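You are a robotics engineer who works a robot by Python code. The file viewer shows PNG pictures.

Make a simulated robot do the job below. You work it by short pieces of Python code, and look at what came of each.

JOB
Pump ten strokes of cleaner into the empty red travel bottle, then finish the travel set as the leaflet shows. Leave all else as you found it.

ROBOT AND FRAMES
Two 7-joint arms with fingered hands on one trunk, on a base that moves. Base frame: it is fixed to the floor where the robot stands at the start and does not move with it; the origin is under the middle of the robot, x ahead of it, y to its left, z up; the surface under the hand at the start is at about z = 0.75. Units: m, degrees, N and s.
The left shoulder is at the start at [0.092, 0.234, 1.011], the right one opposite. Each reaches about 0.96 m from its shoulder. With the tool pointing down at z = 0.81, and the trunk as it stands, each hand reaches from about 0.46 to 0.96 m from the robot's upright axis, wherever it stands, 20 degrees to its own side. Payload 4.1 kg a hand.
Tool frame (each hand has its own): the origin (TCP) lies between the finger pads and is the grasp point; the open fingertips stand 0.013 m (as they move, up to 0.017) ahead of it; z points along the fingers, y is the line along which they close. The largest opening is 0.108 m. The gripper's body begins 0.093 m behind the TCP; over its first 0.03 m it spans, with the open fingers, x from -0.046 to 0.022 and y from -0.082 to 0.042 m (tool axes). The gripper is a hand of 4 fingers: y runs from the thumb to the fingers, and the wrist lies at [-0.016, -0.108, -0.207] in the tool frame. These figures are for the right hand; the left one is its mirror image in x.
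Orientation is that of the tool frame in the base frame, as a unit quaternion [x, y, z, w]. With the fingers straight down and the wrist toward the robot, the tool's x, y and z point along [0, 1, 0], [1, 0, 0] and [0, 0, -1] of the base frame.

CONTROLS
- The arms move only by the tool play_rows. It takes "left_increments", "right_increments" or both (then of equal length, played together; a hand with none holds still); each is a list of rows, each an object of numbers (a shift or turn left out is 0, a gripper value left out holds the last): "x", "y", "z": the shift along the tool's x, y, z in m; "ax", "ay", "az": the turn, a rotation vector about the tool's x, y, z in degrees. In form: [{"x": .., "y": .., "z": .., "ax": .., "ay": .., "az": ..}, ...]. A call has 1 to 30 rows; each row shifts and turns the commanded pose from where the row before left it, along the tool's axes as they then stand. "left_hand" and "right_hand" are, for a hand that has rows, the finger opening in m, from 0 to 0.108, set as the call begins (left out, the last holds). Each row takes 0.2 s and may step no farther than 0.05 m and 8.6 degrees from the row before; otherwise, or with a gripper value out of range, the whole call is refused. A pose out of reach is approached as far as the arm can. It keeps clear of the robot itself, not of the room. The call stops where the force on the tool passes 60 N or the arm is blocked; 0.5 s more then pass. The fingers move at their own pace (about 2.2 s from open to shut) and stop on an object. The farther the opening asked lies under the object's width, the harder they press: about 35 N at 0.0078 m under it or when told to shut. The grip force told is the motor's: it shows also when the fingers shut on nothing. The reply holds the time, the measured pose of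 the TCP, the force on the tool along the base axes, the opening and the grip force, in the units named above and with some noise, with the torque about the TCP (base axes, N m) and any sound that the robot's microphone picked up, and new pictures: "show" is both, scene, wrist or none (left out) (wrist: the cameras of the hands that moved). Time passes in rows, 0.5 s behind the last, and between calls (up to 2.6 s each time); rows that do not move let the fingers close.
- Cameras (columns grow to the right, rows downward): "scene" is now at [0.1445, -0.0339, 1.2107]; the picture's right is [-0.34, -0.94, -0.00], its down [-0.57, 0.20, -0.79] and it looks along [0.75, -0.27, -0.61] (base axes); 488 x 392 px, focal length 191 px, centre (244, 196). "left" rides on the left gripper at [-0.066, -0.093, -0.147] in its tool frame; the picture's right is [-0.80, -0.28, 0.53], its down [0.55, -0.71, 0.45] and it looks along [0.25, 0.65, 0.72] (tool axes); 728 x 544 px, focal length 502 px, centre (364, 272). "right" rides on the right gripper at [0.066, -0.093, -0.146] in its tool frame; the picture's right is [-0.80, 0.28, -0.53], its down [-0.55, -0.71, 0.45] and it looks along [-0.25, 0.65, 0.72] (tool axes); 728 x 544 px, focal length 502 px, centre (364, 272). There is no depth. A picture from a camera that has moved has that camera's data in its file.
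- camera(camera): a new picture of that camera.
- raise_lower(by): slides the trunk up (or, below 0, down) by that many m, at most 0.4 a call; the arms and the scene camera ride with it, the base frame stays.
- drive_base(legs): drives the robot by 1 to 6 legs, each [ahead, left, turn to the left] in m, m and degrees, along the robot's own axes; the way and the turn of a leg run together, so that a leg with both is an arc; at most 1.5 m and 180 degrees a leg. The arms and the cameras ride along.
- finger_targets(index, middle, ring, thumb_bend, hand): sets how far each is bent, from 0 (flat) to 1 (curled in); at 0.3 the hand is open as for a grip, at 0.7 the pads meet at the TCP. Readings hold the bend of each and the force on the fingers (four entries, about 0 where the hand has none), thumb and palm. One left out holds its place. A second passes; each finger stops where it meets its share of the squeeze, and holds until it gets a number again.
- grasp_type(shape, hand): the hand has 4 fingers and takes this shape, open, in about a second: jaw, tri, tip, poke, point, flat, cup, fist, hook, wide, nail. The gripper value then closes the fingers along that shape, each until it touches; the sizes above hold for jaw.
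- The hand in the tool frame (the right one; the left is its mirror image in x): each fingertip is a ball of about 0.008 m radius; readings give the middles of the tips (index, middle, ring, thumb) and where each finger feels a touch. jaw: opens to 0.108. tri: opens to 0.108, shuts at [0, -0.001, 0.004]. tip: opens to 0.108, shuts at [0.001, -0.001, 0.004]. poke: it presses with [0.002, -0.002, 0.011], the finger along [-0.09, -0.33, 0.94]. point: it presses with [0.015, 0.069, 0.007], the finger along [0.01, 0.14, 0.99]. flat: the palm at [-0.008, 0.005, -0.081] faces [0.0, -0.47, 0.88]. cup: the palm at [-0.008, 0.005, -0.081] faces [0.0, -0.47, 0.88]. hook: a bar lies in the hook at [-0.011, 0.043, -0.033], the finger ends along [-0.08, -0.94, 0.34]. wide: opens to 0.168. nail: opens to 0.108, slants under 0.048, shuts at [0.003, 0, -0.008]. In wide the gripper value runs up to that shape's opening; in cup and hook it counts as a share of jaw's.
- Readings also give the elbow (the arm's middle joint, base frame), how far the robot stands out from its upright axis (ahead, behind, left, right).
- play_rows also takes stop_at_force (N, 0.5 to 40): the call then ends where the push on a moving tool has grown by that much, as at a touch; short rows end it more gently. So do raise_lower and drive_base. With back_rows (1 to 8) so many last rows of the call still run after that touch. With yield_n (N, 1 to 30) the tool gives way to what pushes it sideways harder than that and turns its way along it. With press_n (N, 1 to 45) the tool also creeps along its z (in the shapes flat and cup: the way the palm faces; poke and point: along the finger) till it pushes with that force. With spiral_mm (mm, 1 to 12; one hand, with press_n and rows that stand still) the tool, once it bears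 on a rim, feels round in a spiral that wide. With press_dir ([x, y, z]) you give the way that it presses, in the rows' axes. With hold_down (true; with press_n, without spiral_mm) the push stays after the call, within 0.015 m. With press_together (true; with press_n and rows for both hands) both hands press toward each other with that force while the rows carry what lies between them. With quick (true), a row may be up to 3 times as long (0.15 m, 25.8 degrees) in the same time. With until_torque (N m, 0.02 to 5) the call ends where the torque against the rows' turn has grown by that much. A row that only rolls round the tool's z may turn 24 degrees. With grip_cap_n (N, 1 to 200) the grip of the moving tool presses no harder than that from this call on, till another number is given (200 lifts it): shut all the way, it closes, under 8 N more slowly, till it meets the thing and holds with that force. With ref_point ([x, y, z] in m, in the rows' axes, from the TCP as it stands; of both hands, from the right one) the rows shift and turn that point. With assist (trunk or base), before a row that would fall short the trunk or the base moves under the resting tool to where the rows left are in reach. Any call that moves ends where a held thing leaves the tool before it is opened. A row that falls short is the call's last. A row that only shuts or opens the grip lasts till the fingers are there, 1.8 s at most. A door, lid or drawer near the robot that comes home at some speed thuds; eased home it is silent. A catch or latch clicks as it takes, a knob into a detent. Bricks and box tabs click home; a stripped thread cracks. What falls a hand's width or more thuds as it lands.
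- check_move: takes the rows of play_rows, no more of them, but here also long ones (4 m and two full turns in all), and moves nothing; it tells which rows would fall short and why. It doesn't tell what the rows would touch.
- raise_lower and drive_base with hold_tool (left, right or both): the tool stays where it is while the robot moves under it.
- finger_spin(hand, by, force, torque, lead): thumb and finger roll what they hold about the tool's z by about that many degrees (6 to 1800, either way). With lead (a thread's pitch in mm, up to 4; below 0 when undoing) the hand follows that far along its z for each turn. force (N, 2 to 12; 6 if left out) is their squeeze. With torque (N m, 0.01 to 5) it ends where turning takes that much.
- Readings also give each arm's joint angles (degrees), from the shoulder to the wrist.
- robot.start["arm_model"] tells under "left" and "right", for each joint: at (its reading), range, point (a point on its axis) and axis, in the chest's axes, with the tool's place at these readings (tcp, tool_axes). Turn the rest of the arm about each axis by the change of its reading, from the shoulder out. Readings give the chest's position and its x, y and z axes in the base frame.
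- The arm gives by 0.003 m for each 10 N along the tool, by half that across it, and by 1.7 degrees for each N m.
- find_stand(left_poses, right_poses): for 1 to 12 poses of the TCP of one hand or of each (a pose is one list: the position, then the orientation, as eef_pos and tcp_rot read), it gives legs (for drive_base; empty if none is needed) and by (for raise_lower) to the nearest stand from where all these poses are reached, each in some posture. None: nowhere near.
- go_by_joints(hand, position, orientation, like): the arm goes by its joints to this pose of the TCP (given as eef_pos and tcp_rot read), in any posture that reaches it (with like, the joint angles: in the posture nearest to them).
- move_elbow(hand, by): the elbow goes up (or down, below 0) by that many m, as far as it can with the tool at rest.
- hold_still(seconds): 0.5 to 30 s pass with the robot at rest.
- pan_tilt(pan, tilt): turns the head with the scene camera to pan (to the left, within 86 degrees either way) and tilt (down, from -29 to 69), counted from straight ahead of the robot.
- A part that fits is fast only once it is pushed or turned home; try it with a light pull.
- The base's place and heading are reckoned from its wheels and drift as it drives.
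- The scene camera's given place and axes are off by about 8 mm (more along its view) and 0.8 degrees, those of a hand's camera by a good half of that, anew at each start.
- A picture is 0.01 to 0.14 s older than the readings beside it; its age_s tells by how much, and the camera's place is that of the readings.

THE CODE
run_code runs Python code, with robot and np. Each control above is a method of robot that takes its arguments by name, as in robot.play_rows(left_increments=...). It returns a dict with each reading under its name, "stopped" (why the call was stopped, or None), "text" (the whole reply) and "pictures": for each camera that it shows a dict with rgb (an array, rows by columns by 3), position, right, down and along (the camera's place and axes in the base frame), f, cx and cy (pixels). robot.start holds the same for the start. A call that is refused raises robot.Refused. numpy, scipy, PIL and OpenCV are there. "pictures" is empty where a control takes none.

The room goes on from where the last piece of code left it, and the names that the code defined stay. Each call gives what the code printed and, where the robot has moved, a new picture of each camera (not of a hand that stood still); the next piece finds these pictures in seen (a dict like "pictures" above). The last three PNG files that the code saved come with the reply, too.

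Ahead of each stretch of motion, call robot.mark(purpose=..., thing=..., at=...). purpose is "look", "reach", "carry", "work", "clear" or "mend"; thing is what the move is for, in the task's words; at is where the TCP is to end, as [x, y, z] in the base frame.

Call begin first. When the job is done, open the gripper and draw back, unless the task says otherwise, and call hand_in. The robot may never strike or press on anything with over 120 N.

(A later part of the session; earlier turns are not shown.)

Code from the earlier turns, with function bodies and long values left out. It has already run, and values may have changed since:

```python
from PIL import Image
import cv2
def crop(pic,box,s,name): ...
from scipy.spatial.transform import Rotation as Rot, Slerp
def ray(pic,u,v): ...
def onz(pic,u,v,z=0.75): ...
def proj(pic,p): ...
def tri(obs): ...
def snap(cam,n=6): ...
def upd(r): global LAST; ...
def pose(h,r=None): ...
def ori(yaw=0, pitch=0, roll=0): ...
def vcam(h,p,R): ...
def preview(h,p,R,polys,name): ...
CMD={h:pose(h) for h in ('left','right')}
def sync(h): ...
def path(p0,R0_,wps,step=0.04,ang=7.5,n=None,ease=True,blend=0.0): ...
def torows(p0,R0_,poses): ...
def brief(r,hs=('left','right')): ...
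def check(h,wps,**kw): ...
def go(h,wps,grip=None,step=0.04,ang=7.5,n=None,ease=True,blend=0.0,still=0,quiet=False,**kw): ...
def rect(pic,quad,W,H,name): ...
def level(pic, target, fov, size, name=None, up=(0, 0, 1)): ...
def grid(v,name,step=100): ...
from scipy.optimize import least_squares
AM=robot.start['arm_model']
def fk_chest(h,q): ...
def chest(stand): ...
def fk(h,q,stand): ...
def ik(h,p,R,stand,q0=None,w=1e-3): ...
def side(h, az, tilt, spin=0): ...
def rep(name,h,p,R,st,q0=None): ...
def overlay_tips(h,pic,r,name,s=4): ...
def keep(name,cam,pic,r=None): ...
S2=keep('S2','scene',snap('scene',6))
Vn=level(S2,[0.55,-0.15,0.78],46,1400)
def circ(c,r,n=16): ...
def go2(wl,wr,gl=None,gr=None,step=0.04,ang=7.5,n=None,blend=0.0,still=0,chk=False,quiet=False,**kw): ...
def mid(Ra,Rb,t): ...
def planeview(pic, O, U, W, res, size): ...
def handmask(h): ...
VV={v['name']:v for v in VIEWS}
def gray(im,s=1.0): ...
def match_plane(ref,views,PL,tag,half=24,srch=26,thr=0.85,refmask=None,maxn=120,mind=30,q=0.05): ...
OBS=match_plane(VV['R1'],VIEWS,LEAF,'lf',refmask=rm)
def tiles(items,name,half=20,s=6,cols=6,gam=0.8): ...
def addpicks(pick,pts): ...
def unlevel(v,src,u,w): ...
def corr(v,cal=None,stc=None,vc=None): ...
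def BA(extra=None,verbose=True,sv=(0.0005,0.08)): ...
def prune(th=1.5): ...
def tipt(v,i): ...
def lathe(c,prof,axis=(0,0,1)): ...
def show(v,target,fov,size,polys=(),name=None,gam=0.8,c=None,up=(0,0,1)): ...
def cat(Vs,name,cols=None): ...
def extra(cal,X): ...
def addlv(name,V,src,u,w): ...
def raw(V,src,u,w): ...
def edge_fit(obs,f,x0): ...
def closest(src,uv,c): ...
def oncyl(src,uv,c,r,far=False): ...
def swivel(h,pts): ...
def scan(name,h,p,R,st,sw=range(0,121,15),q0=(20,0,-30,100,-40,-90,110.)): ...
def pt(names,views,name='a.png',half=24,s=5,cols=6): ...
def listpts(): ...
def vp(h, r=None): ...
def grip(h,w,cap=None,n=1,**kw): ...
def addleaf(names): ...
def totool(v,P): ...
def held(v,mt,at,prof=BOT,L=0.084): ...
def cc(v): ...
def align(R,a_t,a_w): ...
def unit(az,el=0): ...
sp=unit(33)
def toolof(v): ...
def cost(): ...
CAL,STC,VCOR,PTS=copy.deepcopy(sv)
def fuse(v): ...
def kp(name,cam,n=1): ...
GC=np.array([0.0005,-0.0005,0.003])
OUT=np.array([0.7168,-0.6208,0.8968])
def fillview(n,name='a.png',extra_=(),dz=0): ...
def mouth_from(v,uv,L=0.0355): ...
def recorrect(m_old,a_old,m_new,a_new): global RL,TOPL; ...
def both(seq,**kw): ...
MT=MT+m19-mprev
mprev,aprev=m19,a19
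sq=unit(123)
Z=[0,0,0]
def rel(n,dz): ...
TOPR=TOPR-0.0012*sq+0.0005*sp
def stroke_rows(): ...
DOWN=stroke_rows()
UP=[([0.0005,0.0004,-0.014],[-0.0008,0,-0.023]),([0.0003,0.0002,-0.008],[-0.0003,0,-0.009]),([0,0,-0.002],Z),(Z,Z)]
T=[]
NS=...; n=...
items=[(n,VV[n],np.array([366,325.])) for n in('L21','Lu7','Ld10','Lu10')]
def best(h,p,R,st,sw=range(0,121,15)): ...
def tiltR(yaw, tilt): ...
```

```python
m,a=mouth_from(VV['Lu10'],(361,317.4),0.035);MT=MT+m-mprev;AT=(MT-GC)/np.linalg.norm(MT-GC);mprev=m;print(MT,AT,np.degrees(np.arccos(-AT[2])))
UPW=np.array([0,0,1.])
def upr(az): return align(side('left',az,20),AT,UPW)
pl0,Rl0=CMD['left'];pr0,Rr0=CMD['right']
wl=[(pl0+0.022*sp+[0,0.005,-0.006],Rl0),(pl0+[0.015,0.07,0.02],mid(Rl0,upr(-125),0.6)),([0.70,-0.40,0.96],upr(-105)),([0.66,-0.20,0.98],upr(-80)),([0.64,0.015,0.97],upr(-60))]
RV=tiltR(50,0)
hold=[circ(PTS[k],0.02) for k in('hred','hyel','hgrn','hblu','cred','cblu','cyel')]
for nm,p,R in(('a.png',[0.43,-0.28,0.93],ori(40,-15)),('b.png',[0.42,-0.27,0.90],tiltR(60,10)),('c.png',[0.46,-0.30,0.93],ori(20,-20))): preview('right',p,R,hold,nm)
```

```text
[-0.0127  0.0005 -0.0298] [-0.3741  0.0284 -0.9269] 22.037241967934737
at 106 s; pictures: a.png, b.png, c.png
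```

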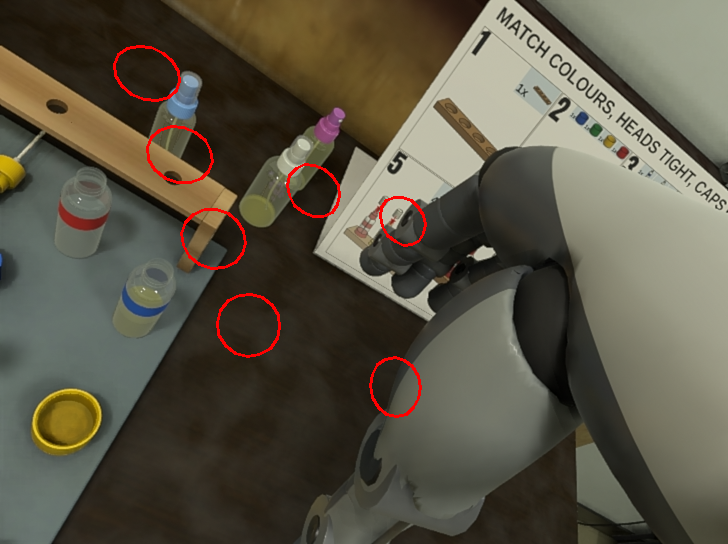

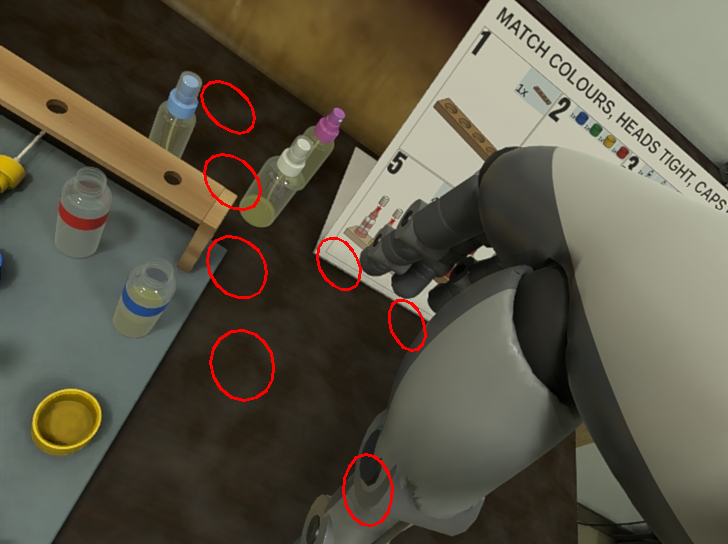

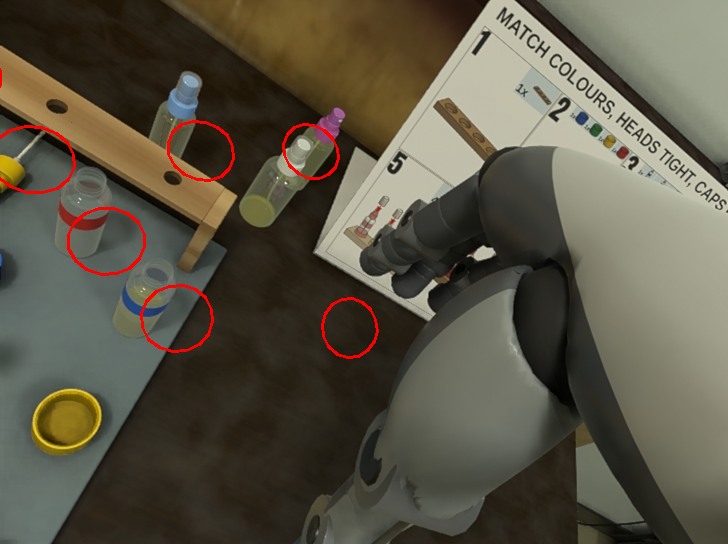

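```python
wr=[(pr0+[-0.02,-0.015,0.025],Rr0),([0.62,-0.64,0.97],ori(38,15)),([0.58,-0.455,0.95],ori(32,-12))]
r=go2(wl,wr,chk=True,blend=0.8,step=0.035)
if 'every row' in r['text']:
    robot.mark(purpose='carry',thing='filled red travel bottle toward the holder',at=[0.52,0.16,0.97])
    r=go2(wl,wr,blend=0.8,step=0.035)
    kp('R24','right');kp('S24','scene');kp('L24','left')
    r=upd(robot.drive_base(legs=[[-0.12,0.145,0]]));brief(r);print(r['robot x, y, heading'],r['chest position'])
    r=upd(robot.grasp_type(shape='tip',hand='right'));print(r['right_fingertips'])
    sync('left');sync('right')
    STC[2]=np.zeros(3);REFST=2
    kp('R25','right');kp('S25','scene');kp('L25','left')
```

```text
22 every row is in reach
left fingertips at the last pose, as now bent (base frame): [[0.661, 0.014, 0.972], [0.654, 0.031, 0.965], [0.609, 0.056, 1.027], [0.621, 0.004, 0.968]]
right fingertips at the last pose, as now bent (base frame): [[0.571, -0.457, 0.949], [0.59, -0.462, 0.998], [0.598, -0.477, 1.007], [0.58, -0.449, 0.991]]
left p [0.6401 0.0131 0.9703] z [ 0.21  -0.309 -0.928] y [0.862 0.506 0.026] F [0.2, 1.0, 0.0] T [-0.04, -0.02, 0.0] w 0.0249 g 6.2 ff [3.8, 2.4, 0.0, 0.0, 5.4, 0.0] J [48.1, 84.8, -50.9, 125.7, 47.7, -63.8, 101.5]
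right p [ 0.5795 -0.4567  0.9479] z [-0.178 -0.113 -0.977] y [ 0.828  0.52  -0.211] F [0.5, 0.8, -0.3] T [0.0, -0.02, -0.01] w 0.0 g 0.0 ff [0.0, 0.1, 0.1, 0.0, 0.0, 0.0] J [59.9, 47.0, -45.3, 123.2, 65.1, -92.7, 45.3]
   left_touch : [[-0.0071, 0.0136, 0.0027], [0.0055, 0.0147, 0.005], None, [0.0013, -0.0155, 0.0033]]
   left joints allow a turn about the tool's z of : [50.0, -90.0]
   right joints allow a turn about the tool's z of : [170.0, -200.0]
   left err mm [ 0.1 -1.9  0.3] deg [0.04 0.16 0.4 ]
   right err mm [-0.5 -1.7 -2.1] deg [-0.13  0.13  0.13]
left p [0.5203 0.16   0.9693] z [ 0.209 -0.306 -0.929] y [0.862 0.506 0.027] F [-0.5, -0.2, -0.6] T [0.0, 0.02, 0.01] w 0.0255 g 6.0 ff [3.6, 2.5, 0.1, 0.1, 5.4, 0.1] J [48.1, 84.8, -50.9, 125.8, 47.8, -63.8, 101.5]
right p [ 0.461  -0.3099  0.947 ] z [-0.182 -0.111 -0.977] y [ 0.827  0.52  -0.213] F [0.3, 0.5, 0.4] T [0.01, 0.01, 0.01] w 0.0 g 0.1 ff [0.1, 0.1, 0.1, 0.0, 0.1, 0.1] J [59.8, 47.0, -45.2, 123.0, 65.3, -92.6, 45.2]
   left_touch : [[-0.0061, 0.0143, 0.0029], [0.0069, 0.014, 0.0048], None, [0.0019, -0.0165, 0.0035]]
[-0.1226, -0.1994, -0.3] [-0.117, -0.1981, 1.1325]
[[0.0013, 0.0601, 0.0038], [-0.01, -0.0044, -0.0505], [-0.027, -0.0082, -0.0602], [-0.007, -0.0576, 0.0031]]
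at 114 s; pictures: scene, right, left
```

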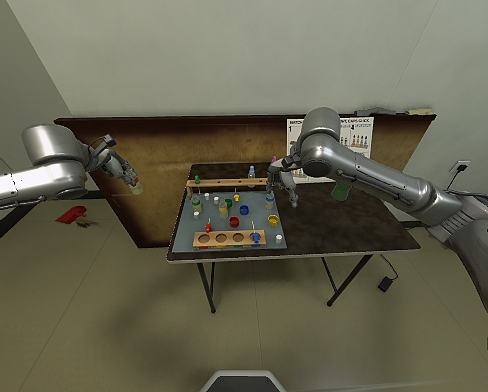

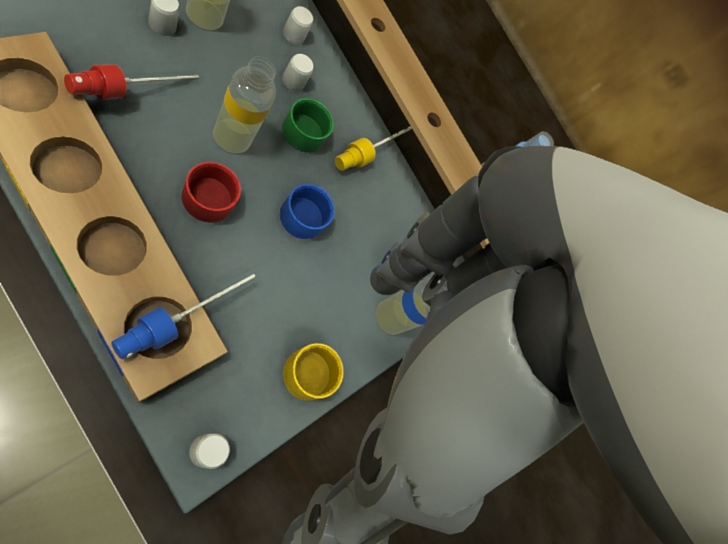

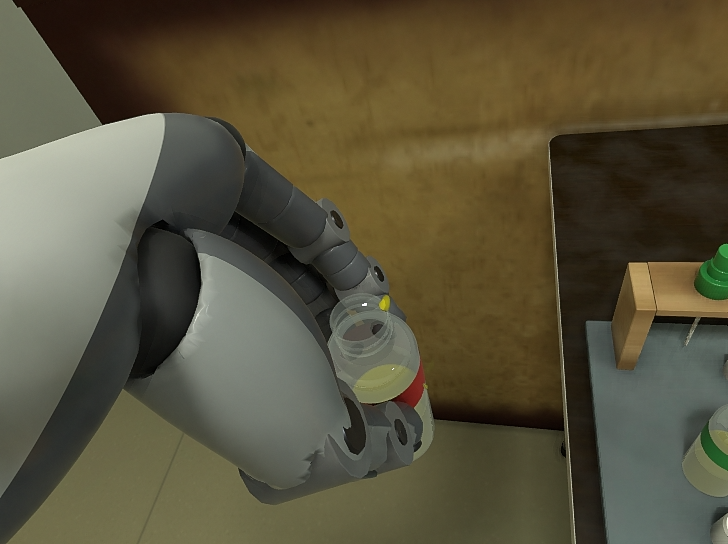

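```python
from scipy.ndimage import map_coordinates,gaussian_filter
from scipy.optimize import minimize
def fitcirc(v,c,r0,dr=0.0015,srch=0.005,arc=None,sig=0.8,cam=None,fixr=False):
    cam=cam or corr(v);im=gaussian_filter(v['rgb'].astype(float),(sig,sig,0))
    a=np.linspace(0,2*np.pi,72,endpoint=False) if arc is None else np.radians(np.linspace(arc[0],arc[1],48))
    N=np.c_[np.cos(a),np.sin(a),0*a];px=np.linalg.norm(np.array(c)-cam['position'])/cam['f']
    def samp(P):
        q=proj(cam,P)-.5;return np.stack([map_coordinates(im[...,k],[q[...,1],q[...,0]],order=1,mode='nearest') for k in range(3)],-1)
    def sc(X):
        X=np.atleast_2d(X);C=np.c_[X[:,:2],np.full(len(X),c[2])][:,None];r=X[:,2][:,None,None]
        g=np.linalg.norm(samp(C+N*(r+px*.7))-samp(C+N*(r-px*.7)),axis=-1);return np.sqrt(g).mean(1)
    g=np.arange(-srch,srch+1e-9,max(px*0.7,srch/10));rs=[r0] if fixr else np.linspace(r0-dr,r0+dr,7)
    X=np.array([[c[0]+x,c[1]+y,r] for x in g for y in g for r in rs]);x=X[sc(X).argmax()]
    f=(lambda y:-sc([y[0]/1e3,y[1]/1e3,r0])[0]) if fixr else (lambda y:-sc(y/1e3)[0])
    y0=x[:2]*1e3 if fixr else x*1e3
    s=minimize(f,y0,method='Nelder-Mead',options=dict(initial_simplex=y0+np.vstack([np.zeros(len(y0)),np.eye(len(y0))*0.3]),xatol=0.01,fatol=1e-4))
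    return np.array([s.x[0]/1e3,s.x[1]/1e3,c[2]]),(r0 if fixr else s.x[2]/1e3),-s.fun
def top(v,c,half,size,polys=(),z=None,gam=0.85):
    c=np.array(c,float);res=2*half/size;O=c+[half,half,0]
    im,m,Hm=planeview(corr(v),O,np.array([0,-1.,0]),np.array([-1.,0,0]),res,(size,size));im=(255*(im/255.)**gam).astype(np.uint8);cam=corr(v)
    for pl in polys:
        q=proj(cam,pl)-.5;w=np.c_[q,np.ones(len(q))]@np.linalg.inv(Hm).T;w=w[:,:2]/w[:,2:]
        for x in w: cv2.circle(im,(int(round(x[0]*8)),int(round(x[1]*8))),8,(255,0,255),-1,cv2.LINE_AA,3)
    return dict(im=im,xy=lambda i,j:O+np.array([-j*res,-i*res,0]))
PTS['cgrn']=np.array([0.616,-0.133,0.786])
RAD=dict(hred=.0195,hyel=.0195,hgrn=.0195,hblu=.0195,cred=.0185,cblu=.0185,cyel=.0185,cgrn=.0185,cap1=.009,cap2=.009,cap4=.009,rack2=.006,rack3=.006)
T=[]
for k in RAD:
    c,r_,s=fitcirc(VV['R25'],PTS[k],RAD[k],srch=0.006);print(k,((c-PTS[k])*1000).round(1),round(r_,4),round(s,2))
    T.append(top(VV['R25'],c,0.03,300,[circ(c,r_,36)]))
cat(T,'a.png',5)
Image.fromarray(VV['R24']['rgb']).save('b.png')
```

```text
hred [-0.3 -0.4  0. ] 0.0198 5.42
hyel [-0.2 -0.5  0. ] 0.0198 8.08
hgrn [-0.2 -0.4  0. ] 0.0198 8.05
hblu [-0.5 -0.1  0. ] 0.0198 7.11
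cred [-0.6 -1.6  0. ] 0.0183 5.99
cblu [-0.9 -0.7  0. ] 0.0173 5.24
cyel [-1.3 -0.9  0. ] 0.0191 8.05
cgrn [-1.6  1.3  0. ] 0.0172 5.22
cap1 [-1.  -1.6  0. ] 0.0093 7.9
cap2 [-1.2 -0.9  0. ] 0.0092 8.06
cap4 [-1.  -0.6  0. ] 0.0094 8.54
rack2 [-1.3 -1.4  0. ] 0.0065 7.11
rack3 [-1.  -0.8  0. ] 0.0064 6.9
at 114 s; pictures: a.png, b.png
```

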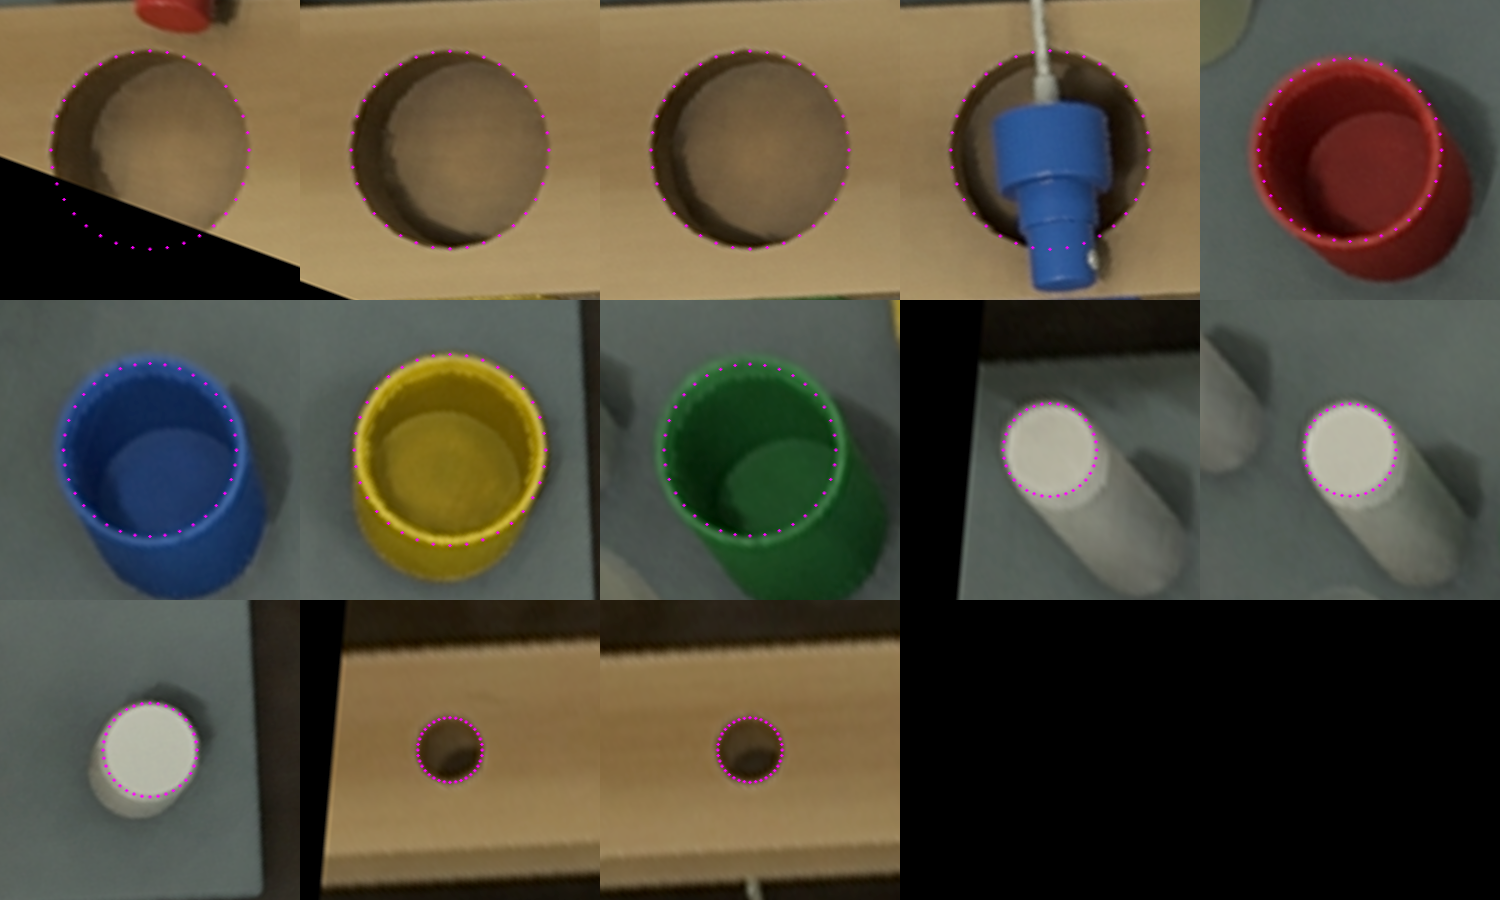

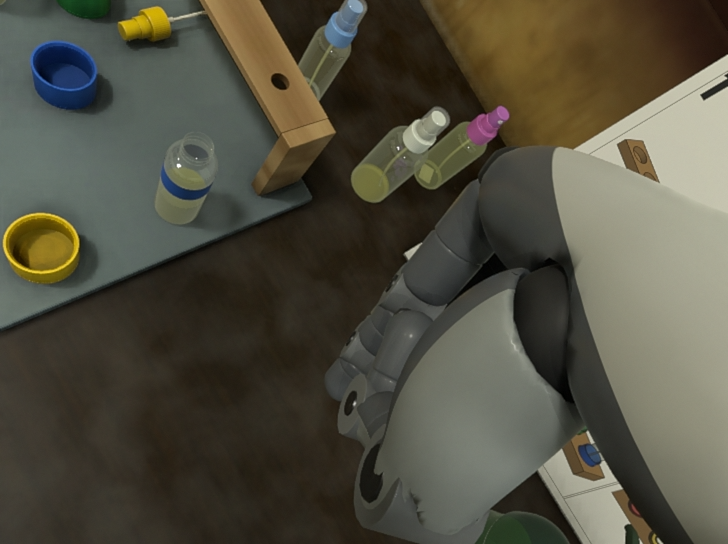

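```python
def fitring(v,c,radii,srch=0.004,arc=None,sig=0.8,cam=None):
    cam=cam or corr(v);im=gaussian_filter(v['rgb'].astype(float),(sig,sig,0))
    a=np.linspace(0,2*np.pi,72,endpoint=False) if arc is None else np.radians(np.linspace(arc[0],arc[1],56))
    N=np.c_[np.cos(a),np.sin(a),0*a];px=np.linalg.norm(np.array(c)-cam['position'])/cam['f']
    def samp(P):
        q=proj(cam,P)-.5;return np.stack([map_coordinates(im[...,k],[q[...,1],q[...,0]],order=1,mode='nearest') for k in range(3)],-1)
    def sc(X):
        X=np.atleast_2d(X);s=0
        for rr in radii:
            r,dz=rr if isinstance(rr,tuple) else (rr,0)
            C=np.c_[X[:,:2],np.full(len(X),c[2]+dz)][:,None]
            s=s+np.sqrt(np.linalg.norm(samp(C+N*(r+px*.7))-samp(C+N*(r-px*.7)),axis=-1)).mean(1)
        return s/len(radii)
    g=np.arange(-srch,srch+1e-9,max(px*0.6,srch/14));X=np.array([[c[0]+x,c[1]+y] for x in g for y in g]);y0=X[sc(X).argmax()]*1e3
    s=minimize(lambda y:-sc(y/1e3)[0],y0,method='Nelder-Mead',options=dict(initial_simplex=y0+np.vstack([np.zeros(2),np.eye(2)*0.3]),xatol=0.01,fatol=1e-4))
    return np.array([s.x[0]/1e3,s.x[1]/1e3,c[2]]),-s.fun
RR=dict(h=[.0198],c=[.0191,.0168],cap=[.0093],rack=[.0064])
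def radii(k): return RR['cap'] if k.startswith('cap') else RR['rack'] if k.startswith('rack') else RR[k[0]]
def addrings(vn,keys,name='a.png',srch=0.004,add=True):
    T=[]
    for k in keys:
        c,s=fitring(VV[vn],PTS[k],radii(k),srch);print(vn,k,((c-PTS[k])*1000).round(1),round(s,2))
        if add:OBS.setdefault(k,{})[vn]=proj(corr(VV[vn]),c)
        T.append(top(VV[vn],c,0.03,300,[circ(c,r_,36) for r_ in radii(k)]))
    if name:cat(T,name,min(5,len(T)))
addrings('R25',list(RAD));addrings('R24',['cblu','cyel','rack4'],'b.png')
OBS['cgrn']['S2']=unlevel(Vn,S2,724,592)
addleaf(['S25','S24'])
pick=pt(['pink','white','lblue','rackc','matBR','matFR','grnhead'],['R24','R25','L25','L24'],'c.png',half=24,s=5,cols=5)
```

```text
R25 hred [-0.2 -0.4  0. ] 5.42
R25 hyel [-0.2 -0.6  0. ] 8.08
R25 hgrn [-0.2 -0.4  0. ] 8.05
R25 hblu [-0.5 -0.1  0. ] 7.11
R25 cred [-1.5 -0.7  0. ] 5.69
R25 cblu [-1.4 -0.9  0. ] 5.11
R25 cyel [-1.5 -0.9  0. ] 7.35
R25 cgrn [-2.   1.3  0. ] 4.66
R25 cap1 [-1.  -1.6  0. ] 7.9
R25 cap2 [-1.3 -0.9  0. ] 8.05
R25 cap4 [-1.  -0.6  0. ] 8.54
R25 rack2 [-1.2 -1.3  0. ] 7.11
R25 rack3 [-1.  -0.8  0. ] 6.9
R24 cblu [-0.1 -1.1  0. ] 6.37
R24 cyel [ 0.1 -1.7  0. ] 8.87
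R24 rack4 [0.2 0.  0. ] 8.04
R4 56; S25 20; S24 29;
at 114 s; pictures: a.png, b.png, c.png
```

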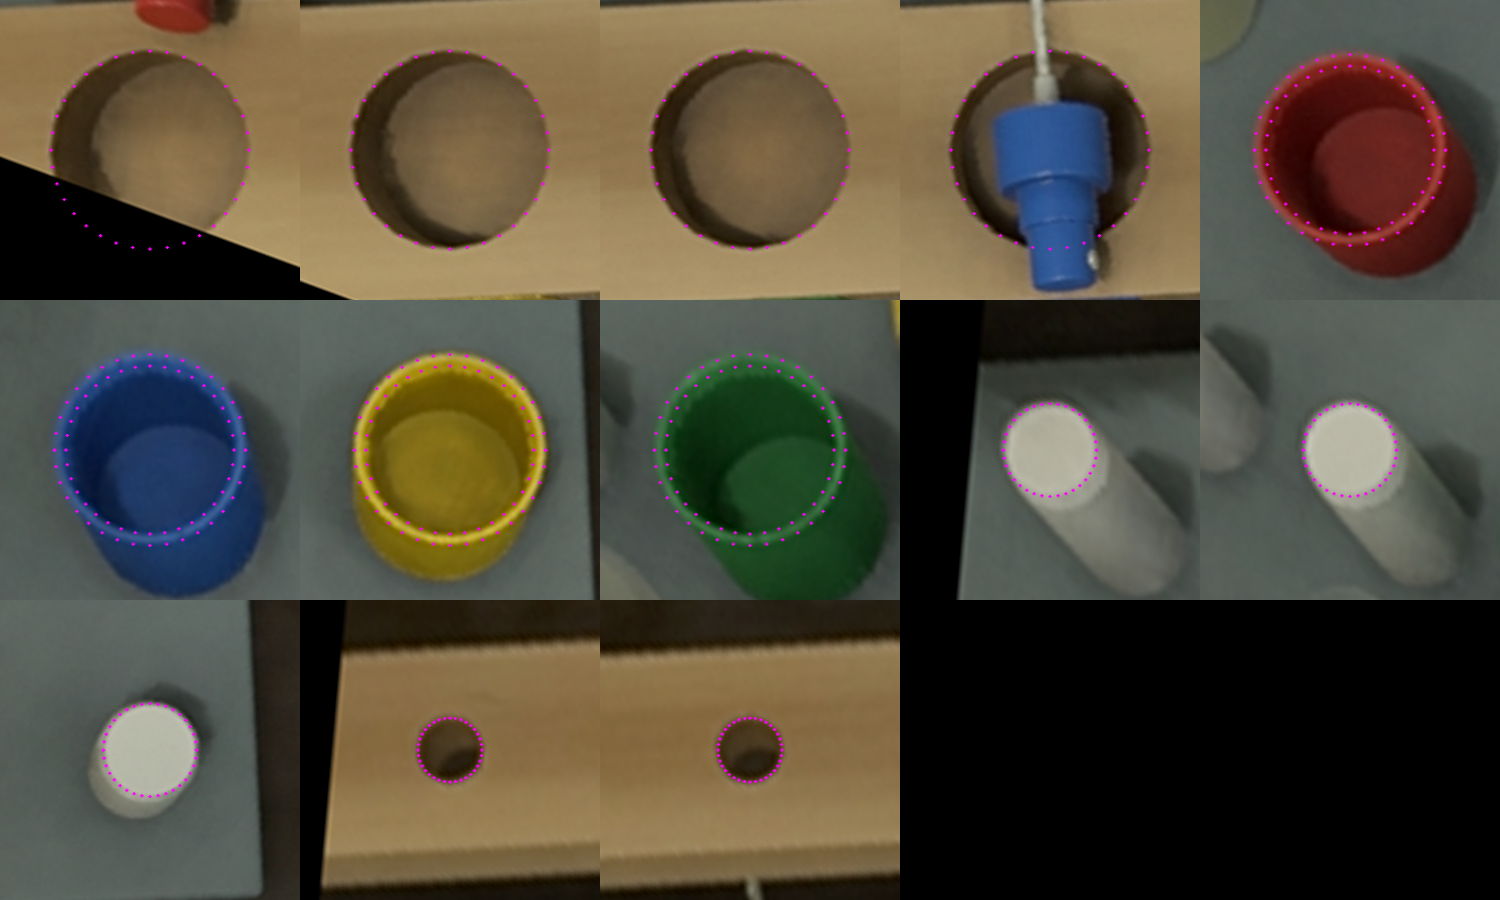

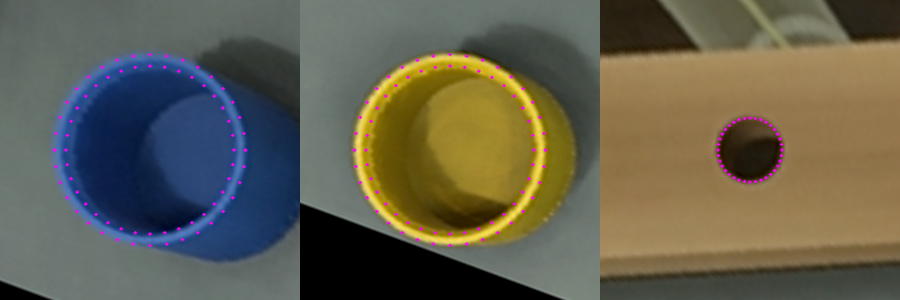

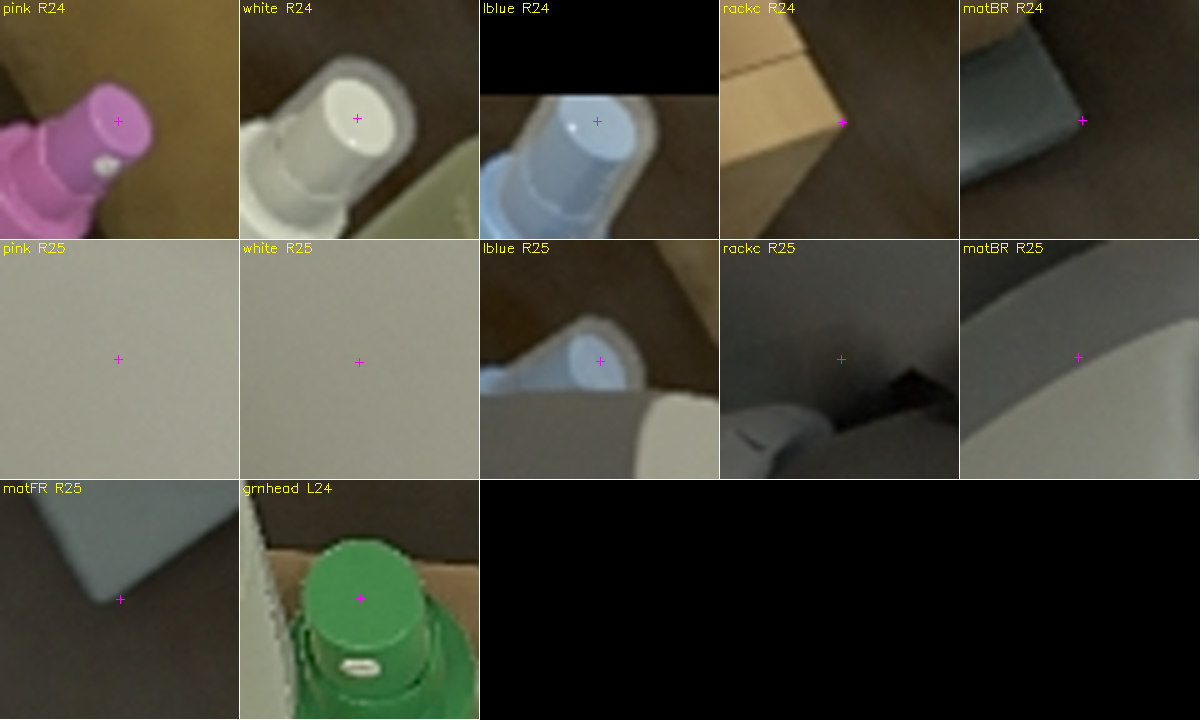

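```python
addpicks(pick,[(120,119),(359,117),(597,125),(845,123),(1085,122),(597,365),(364,594)])
BA(extra,verbose=False);prune(1.0);sd=BA(extra,verbose=False);listpts()
HP=[(0,0.0108),(0.0135,0.0108),(0.0135,0.008),(0.0215,0.008),(0.0215,0.0063),(0.033,0.0063)]
g=PTS['grnhead']-[0,0,0.033]
T=[show(VV['L5'],g+[0,0,0.016],9,500,lathe(g,HP)),show(VV['R25'],[0.455,-0.238,0.783],24,1000),show(VV['R25'],[0.50,-0.06,0.775],20,1000),show(VV['R25'],[0.675,-0.16,0.77],14,500),show(VV['S8'],[0.455,-0.238,0.783],14,700),show(VV['S25'],[0.455,-0.238,0.783],12,700)]
cat([T[0],T[3]],'a.png');cat(T[1:3],'b.png');cat(T[4:6],'c.png')
```

```text
scene [-1.22 -0.32  3.19  0.59  0.02 -0.34] +- [1.3  1.43 1.01 0.11 0.1  0.08]
left [-4.04  2.63  3.36 -0.11 -0.3  -0.02] +- [0.56 0.57 0.8  0.1  0.1  0.08]
right [ 5.55 -3.72 -2.26  0.26 -0.44 -0.34] +- [0.55 0.71 0.77 0.11 0.08 0.07]
stand 0 [-2.28 -6.49 -0.19]
stand 1 [-0.35  0.14 -0.11]
pruned 16
scene [-0.99 -0.09  3.47  0.6  -0.   -0.33] +- [1.3  1.43 1.02 0.11 0.1  0.08]
left [-4.02  2.62  3.4  -0.11 -0.3  -0.03] +- [0.56 0.57 0.8  0.1  0.1  0.08]
right [ 5.55 -3.73 -2.27  0.26 -0.44 -0.34] +- [0.55 0.71 0.77 0.11 0.08 0.07]
stand 0 [-2.51 -6.35 -0.2 ]
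stand 1 [-0.57  0.25 -0.13]
rack4 [ 0.6873 -0.2711  0.8385] [1.2 0.9 1.2]
rack3 [ 0.6826 -0.1814  0.8386] [1.3 1.  1.3]
rack2 [ 0.6778 -0.092   0.8389] [1.1 1.  1.1]
matBR [ 0.715  -0.3346  0.7598] [1.4 0.9 1.7]
pink [ 0.8516 -0.3481  0.8623] [1.7 1.1 1.3]
white [ 0.7819 -0.3372  0.8623] [1.4 1.  1.2]
lblue [ 0.7649 -0.2349  0.8592] [1.3 1.  1.1]
rackc [ 0.7094 -0.3166  0.8381] [1.3 0.9 1.2]
cap1 [ 0.6581 -0.0361  0.7856] [1.2 1.  1.3]
grnhead [ 0.6733 -0.0023  0.8722] [1.2 1.  1.1]
redhead [ 0.5433 -0.06    0.8629] [2.1 1.3 1.9]
bluehead [ 0.5041 -0.2339  0.8632] [1.9 1.1 2. ]
cap2 [ 0.6322 -0.0818  0.787 ] [1.7 1.3 1.9]
cap3 [ 0.5443 -0.0117  0.7852] [2.2 1.4 2.4]
cap4 [ 0.4337 -0.3226  0.786 ] [0.9 0.8 1.9]
hred [ 0.4288 -0.0594  0.7803] [0.9 1.1 1.5]
hyel [ 0.4317 -0.1194  0.7809] [0.9 1.  1.6]
hgrn [ 0.4347 -0.1789  0.7804] [0.9 0.9 1.7]
hblu [ 0.4379 -0.2386  0.7802] [0.9 0.8 1.8]
cred [ 0.5113 -0.1624  0.7857] [1.1 1.  1.9]
cblu [ 0.5757 -0.2002  0.785 ] [1.1 0.9 1.3]
cyel [ 0.5186 -0.3125  0.7854] [1.  0.8 1.3]
matFR [ 0.4082 -0.3509  0.7586] [1.7 1.3 2.6]
dcollar [ 0.6858 -0.6398  0.8785] [1.4 1.1 0.9]
dtip [ 0.7135 -0.6208  0.8994] [1.7 1.1 1.2]
redtop [ 0.6412 -0.2352  0.8479] [1.9 1.3 3. ]
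cgrn [ 0.6161 -0.1303  0.7837] [3.5 2.3 4.5]
at 114 s; pictures: a.png, b.png, c.png
```

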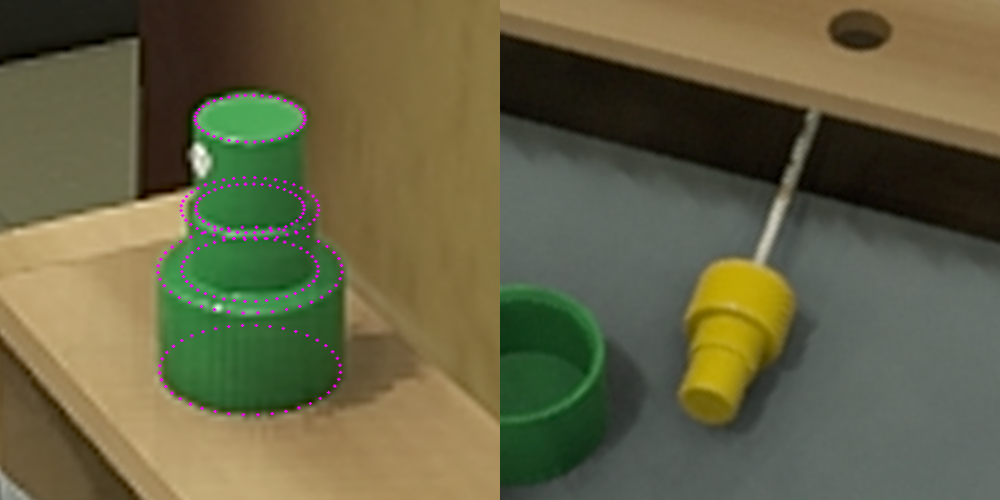

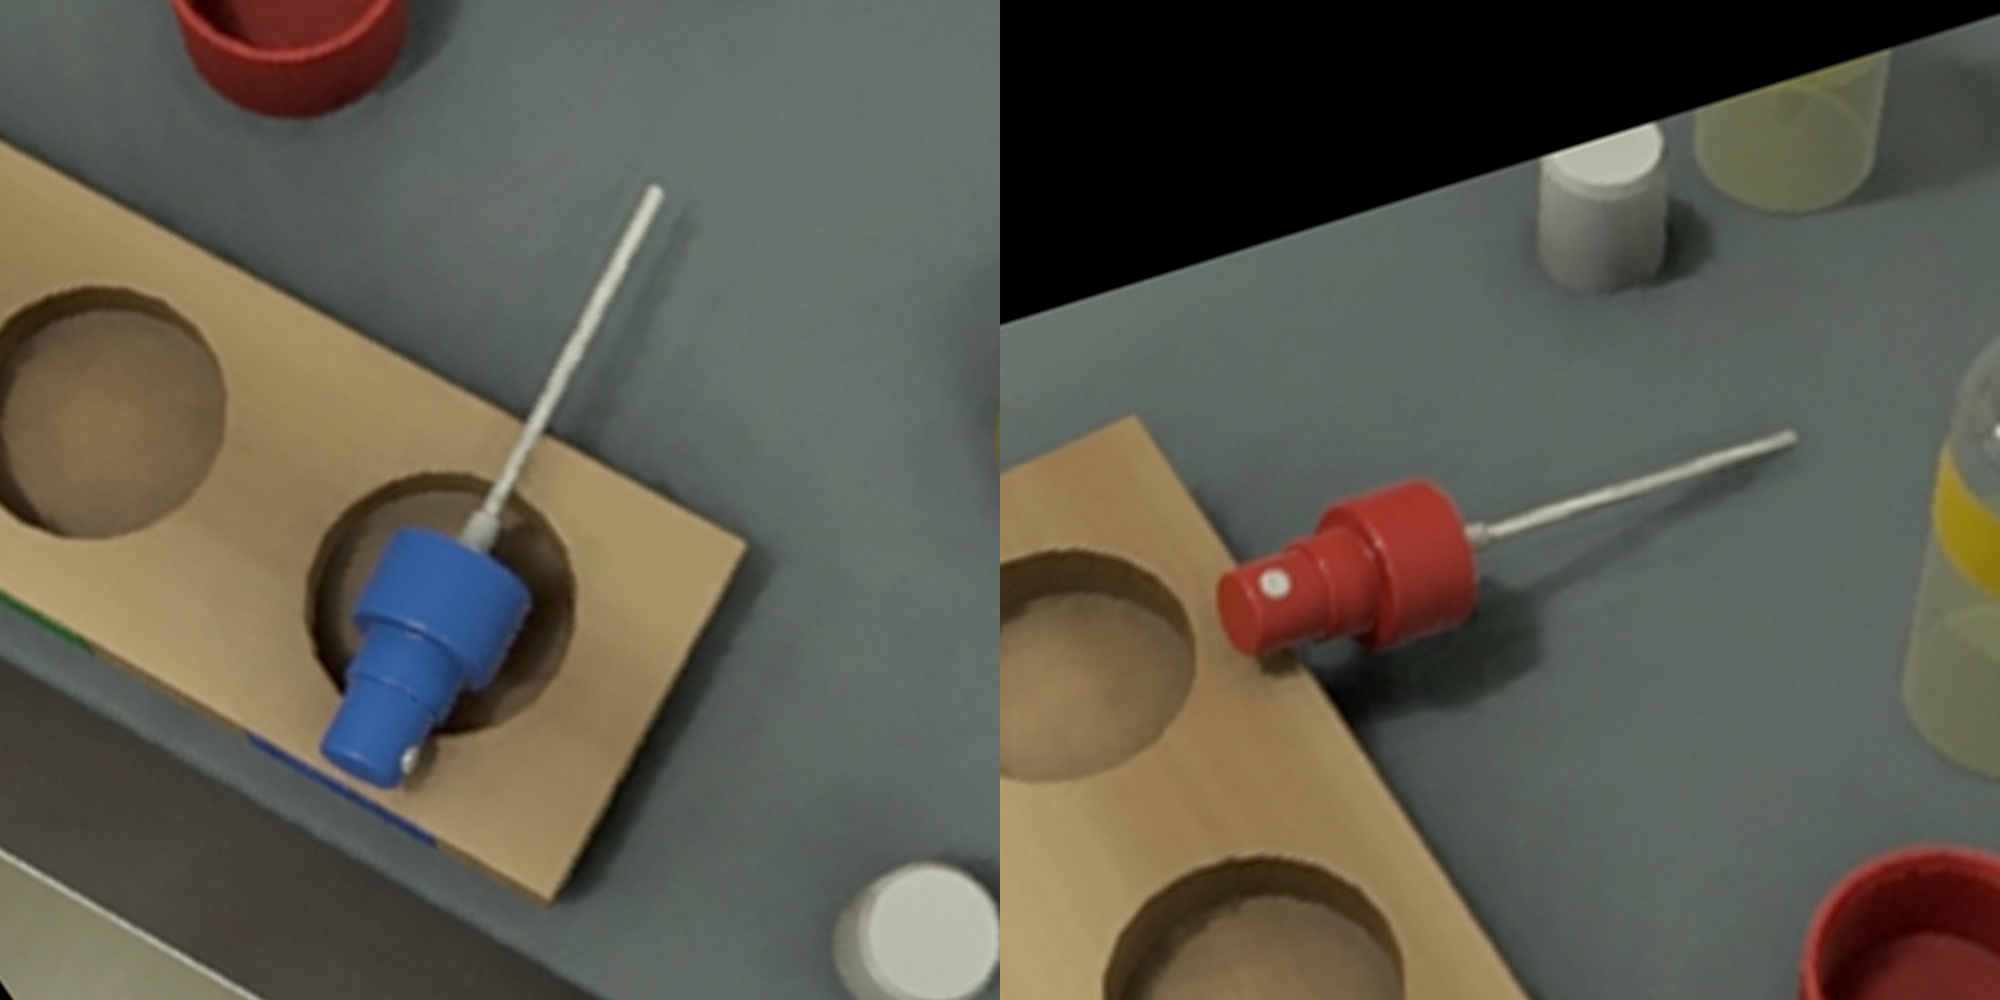

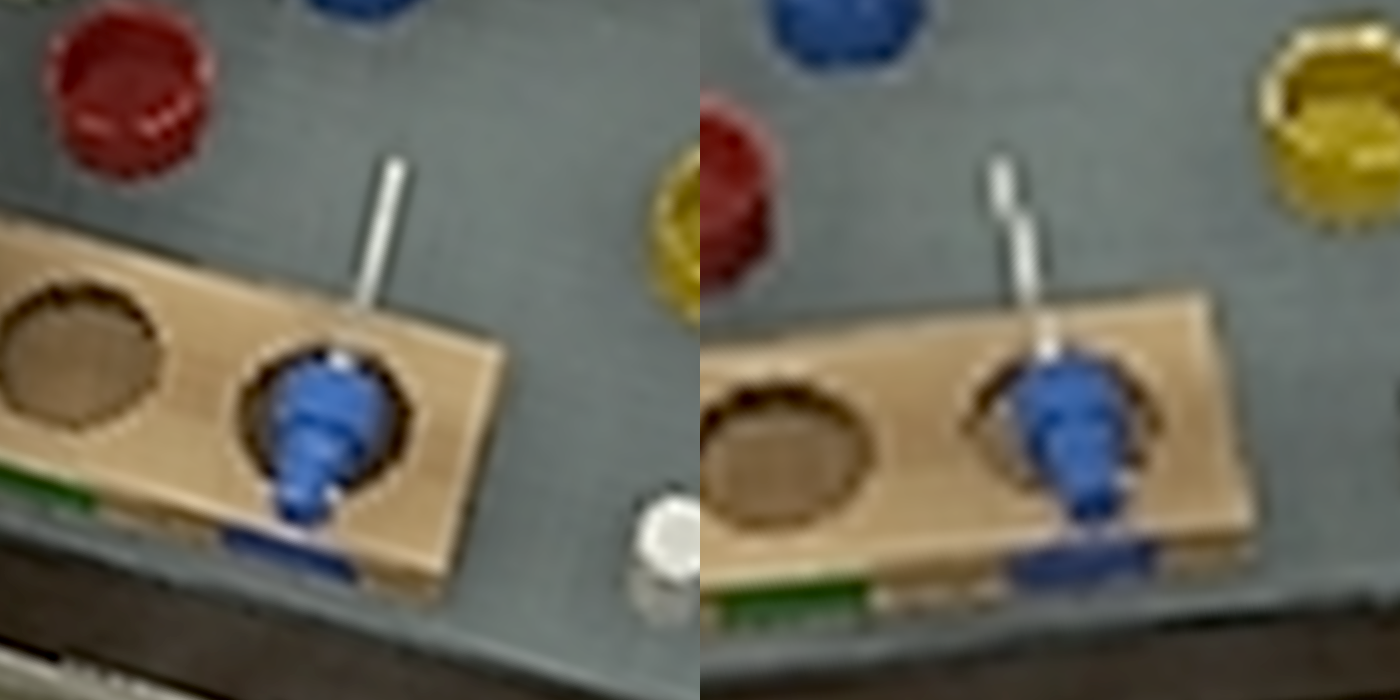

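```python
HP=[(0,0.011),(0.0135,0.011),(0.0135,0.0075),(0.0215,0.0075),(0.0215,0.0063),(0.033,0.0063)]
def headpoly(b,a): return lathe(b,HP,a)+[np.array([b,b-0.069*a])]
ZM=0.7595;ZH=0.7803
A1=onz(T[1],537,425,ZH+0.0015);A2=onz(T[1],385,712,ZH+0.0063);ab=(A2-A1)/np.linalg.norm(A2-A1)
def along(V,u,v,P,a):
    o,d=ray(V,u,v);M=np.c_[a,-d];t=np.linalg.lstsq(M,o-P,rcond=None)[0];return P+t[0]*a
tb=along(T[1],358,762,A1,ab);tt=along(T[1],656,188,A1,ab);print(A1,A2,ab,tb,tt,np.linalg.norm(tb-tt))
HB=(tb-0.033*ab,ab)
def onray(V,u,v,P,L):
    o,d=ray(V,u,v);b=(o-P)@d;t=-b-np.sqrt(b*b-(o-P)@(o-P)+L*L);t2=-2*b-t;return o+t*d,o+t2*d
t0=onz(T[2],795,437,ZM+0.0015);Lh=np.linalg.norm(tb-tt);print(t0,onray(T[2],240,610,t0,Lh))
tr=onray(T[2],240,610,t0,Lh)[0];ar=(tr-t0)/Lh;HR=(tr-0.033*ar,ar)
print('red',HR)
Y=[show(VV[n],[0.66,-0.168,0.77],f,500) for n,f in(('R25',12),('R24',16),('L4',14))]
cat([show(VV['R25'],[0.455,-0.238,0.783],24,750,headpoly(*HB)),show(VV['R25'],[0.50,-0.06,0.775],20,750,headpoly(*HR))],'a.png');cat(Y,'b.png')
```

```text
[ 0.468  -0.2363  0.7818] [ 0.4191 -0.2413  0.7866] [-0.9901 -0.1009  0.0972] [ 0.411  -0.2421  0.7874] [ 0.5115 -0.2319  0.7775] 0.10153643604361573
[ 0.5524 -0.0619  0.761 ] (array([ 0.4543, -0.0675,  0.7867]), array([ 0.47  , -0.0217,  0.7173]))
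red (array([ 0.4862, -0.0657,  0.7783]), array([-0.9659, -0.0551,  0.253 ]))
at 114 s; pictures: a.png, b.png
```

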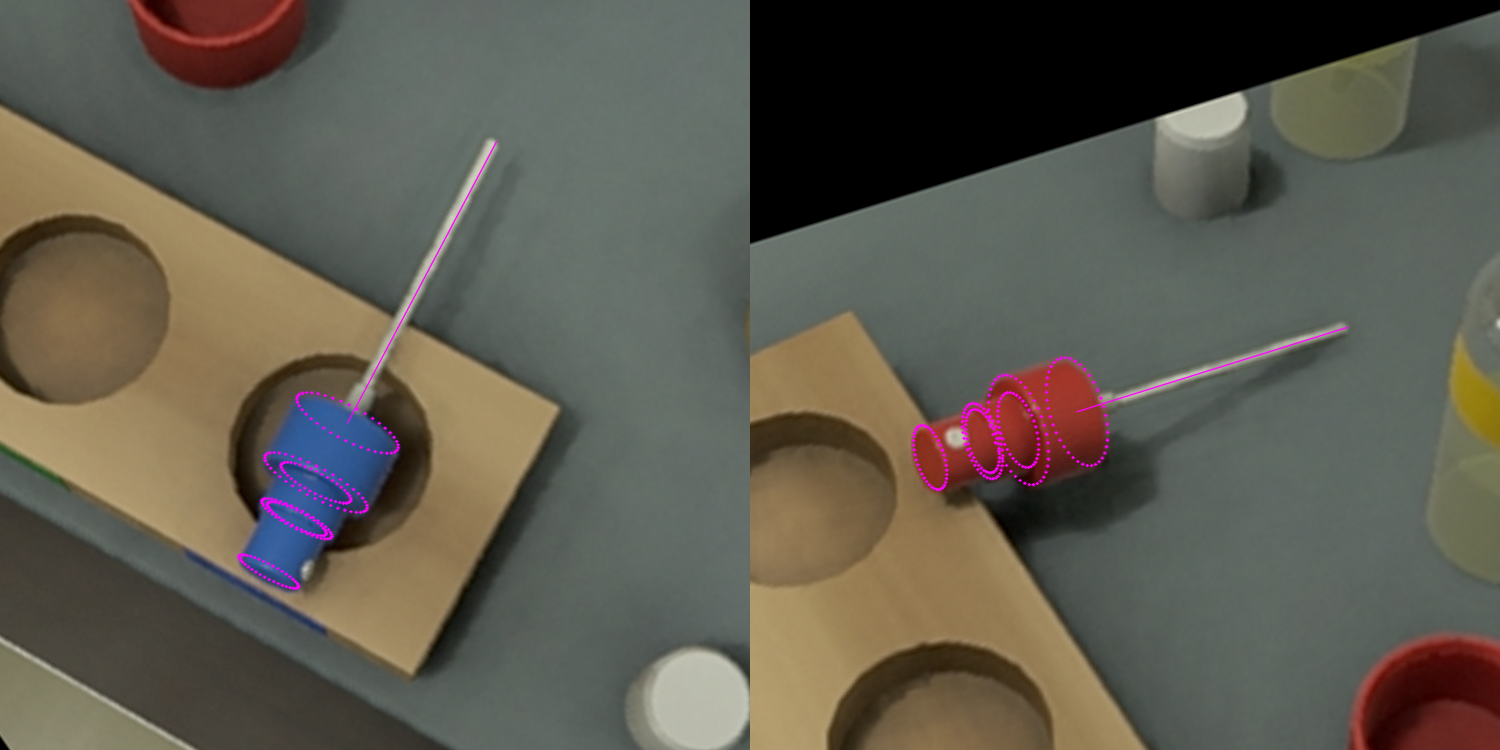

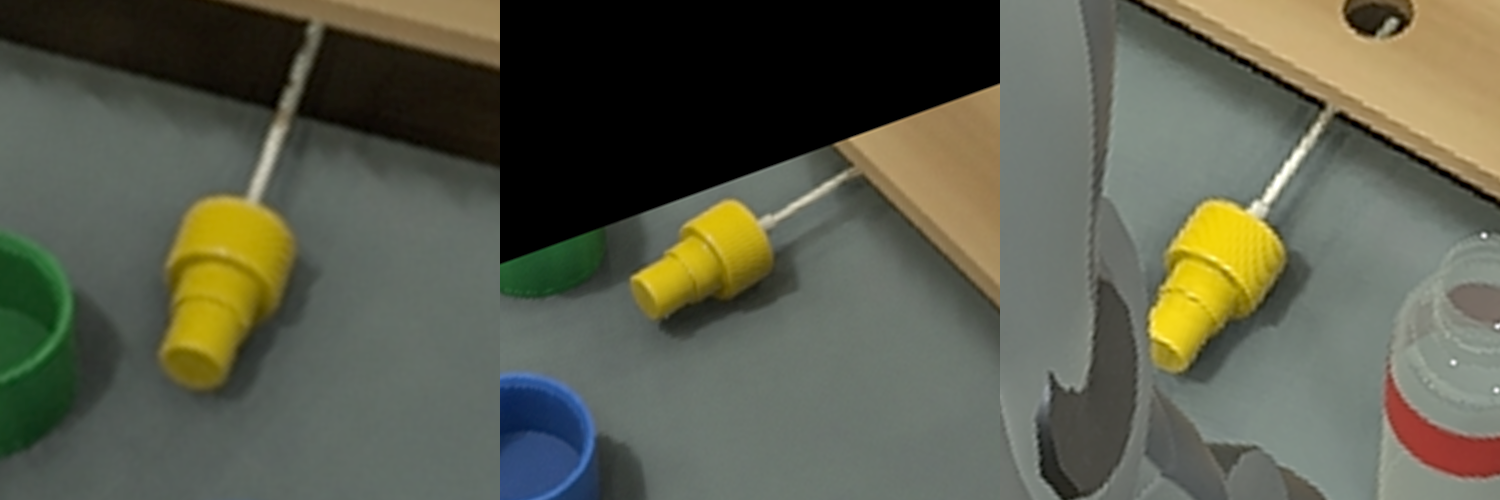

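```python
st=(-0.1226,-0.1994,-0.3,0.14)
TIPC=np.array([0.001,0,0.0035])
hb,ab=HB;azb=np.degrees(np.arctan2(-ab[1],-ab[0]))
RB=tiltR(azb+90,55);cb=hb+0.0068*ab+[0,0,0.0045];GB=cb-RB.apply(TIPC)
PB=GB+[-0.015,0,0.03]
a_t=RB.inv().apply(ab);print(a_t,GB)
RU=align(side('right',105,30),a_t,UPW);print(RU.apply([0,0,1]),RU.apply([0,1,0]))
H4=PTS['rack4']
check('right',[([0.42,-0.26,0.88],mid(CMD['right'][1],RB,0.75)),(PB,RB),(GB,RB)],blend=1)
check('right',[([0.42,-0.26,0.88],mid(CMD['right'][1],RB,0.75)),(GB,RB),(GB+[0,0,0.05],RB),([0.55,-0.26,0.96],mid(RB,RU,0.6)),(H4+[0,0,0.10],RU),(H4+[0,0,0.01],RU)],step=0.048,ang=8.4)
```

```text
[ 0.4912  0.     -0.871 ] [ 0.4347 -0.2397  0.7922]
[-0.1271  0.4745 -0.871 ] [0.9659 0.2588 0.    ]
14 every row is in reach
right fingertips at the last pose, as now bent (base frame): [[0.432, -0.18, 0.79], [0.4, -0.247, 0.829], [0.402, -0.251, 0.848], [0.447, -0.297, 0.796]]
28 every row is in reach
right fingertips at the last pose, as now bent (base frame): [[0.745, -0.253, 0.846], [0.693, -0.305, 0.888], [0.694, -0.324, 0.888], [0.633, -0.29, 0.843]]
at 114 s; pictures: scene
```

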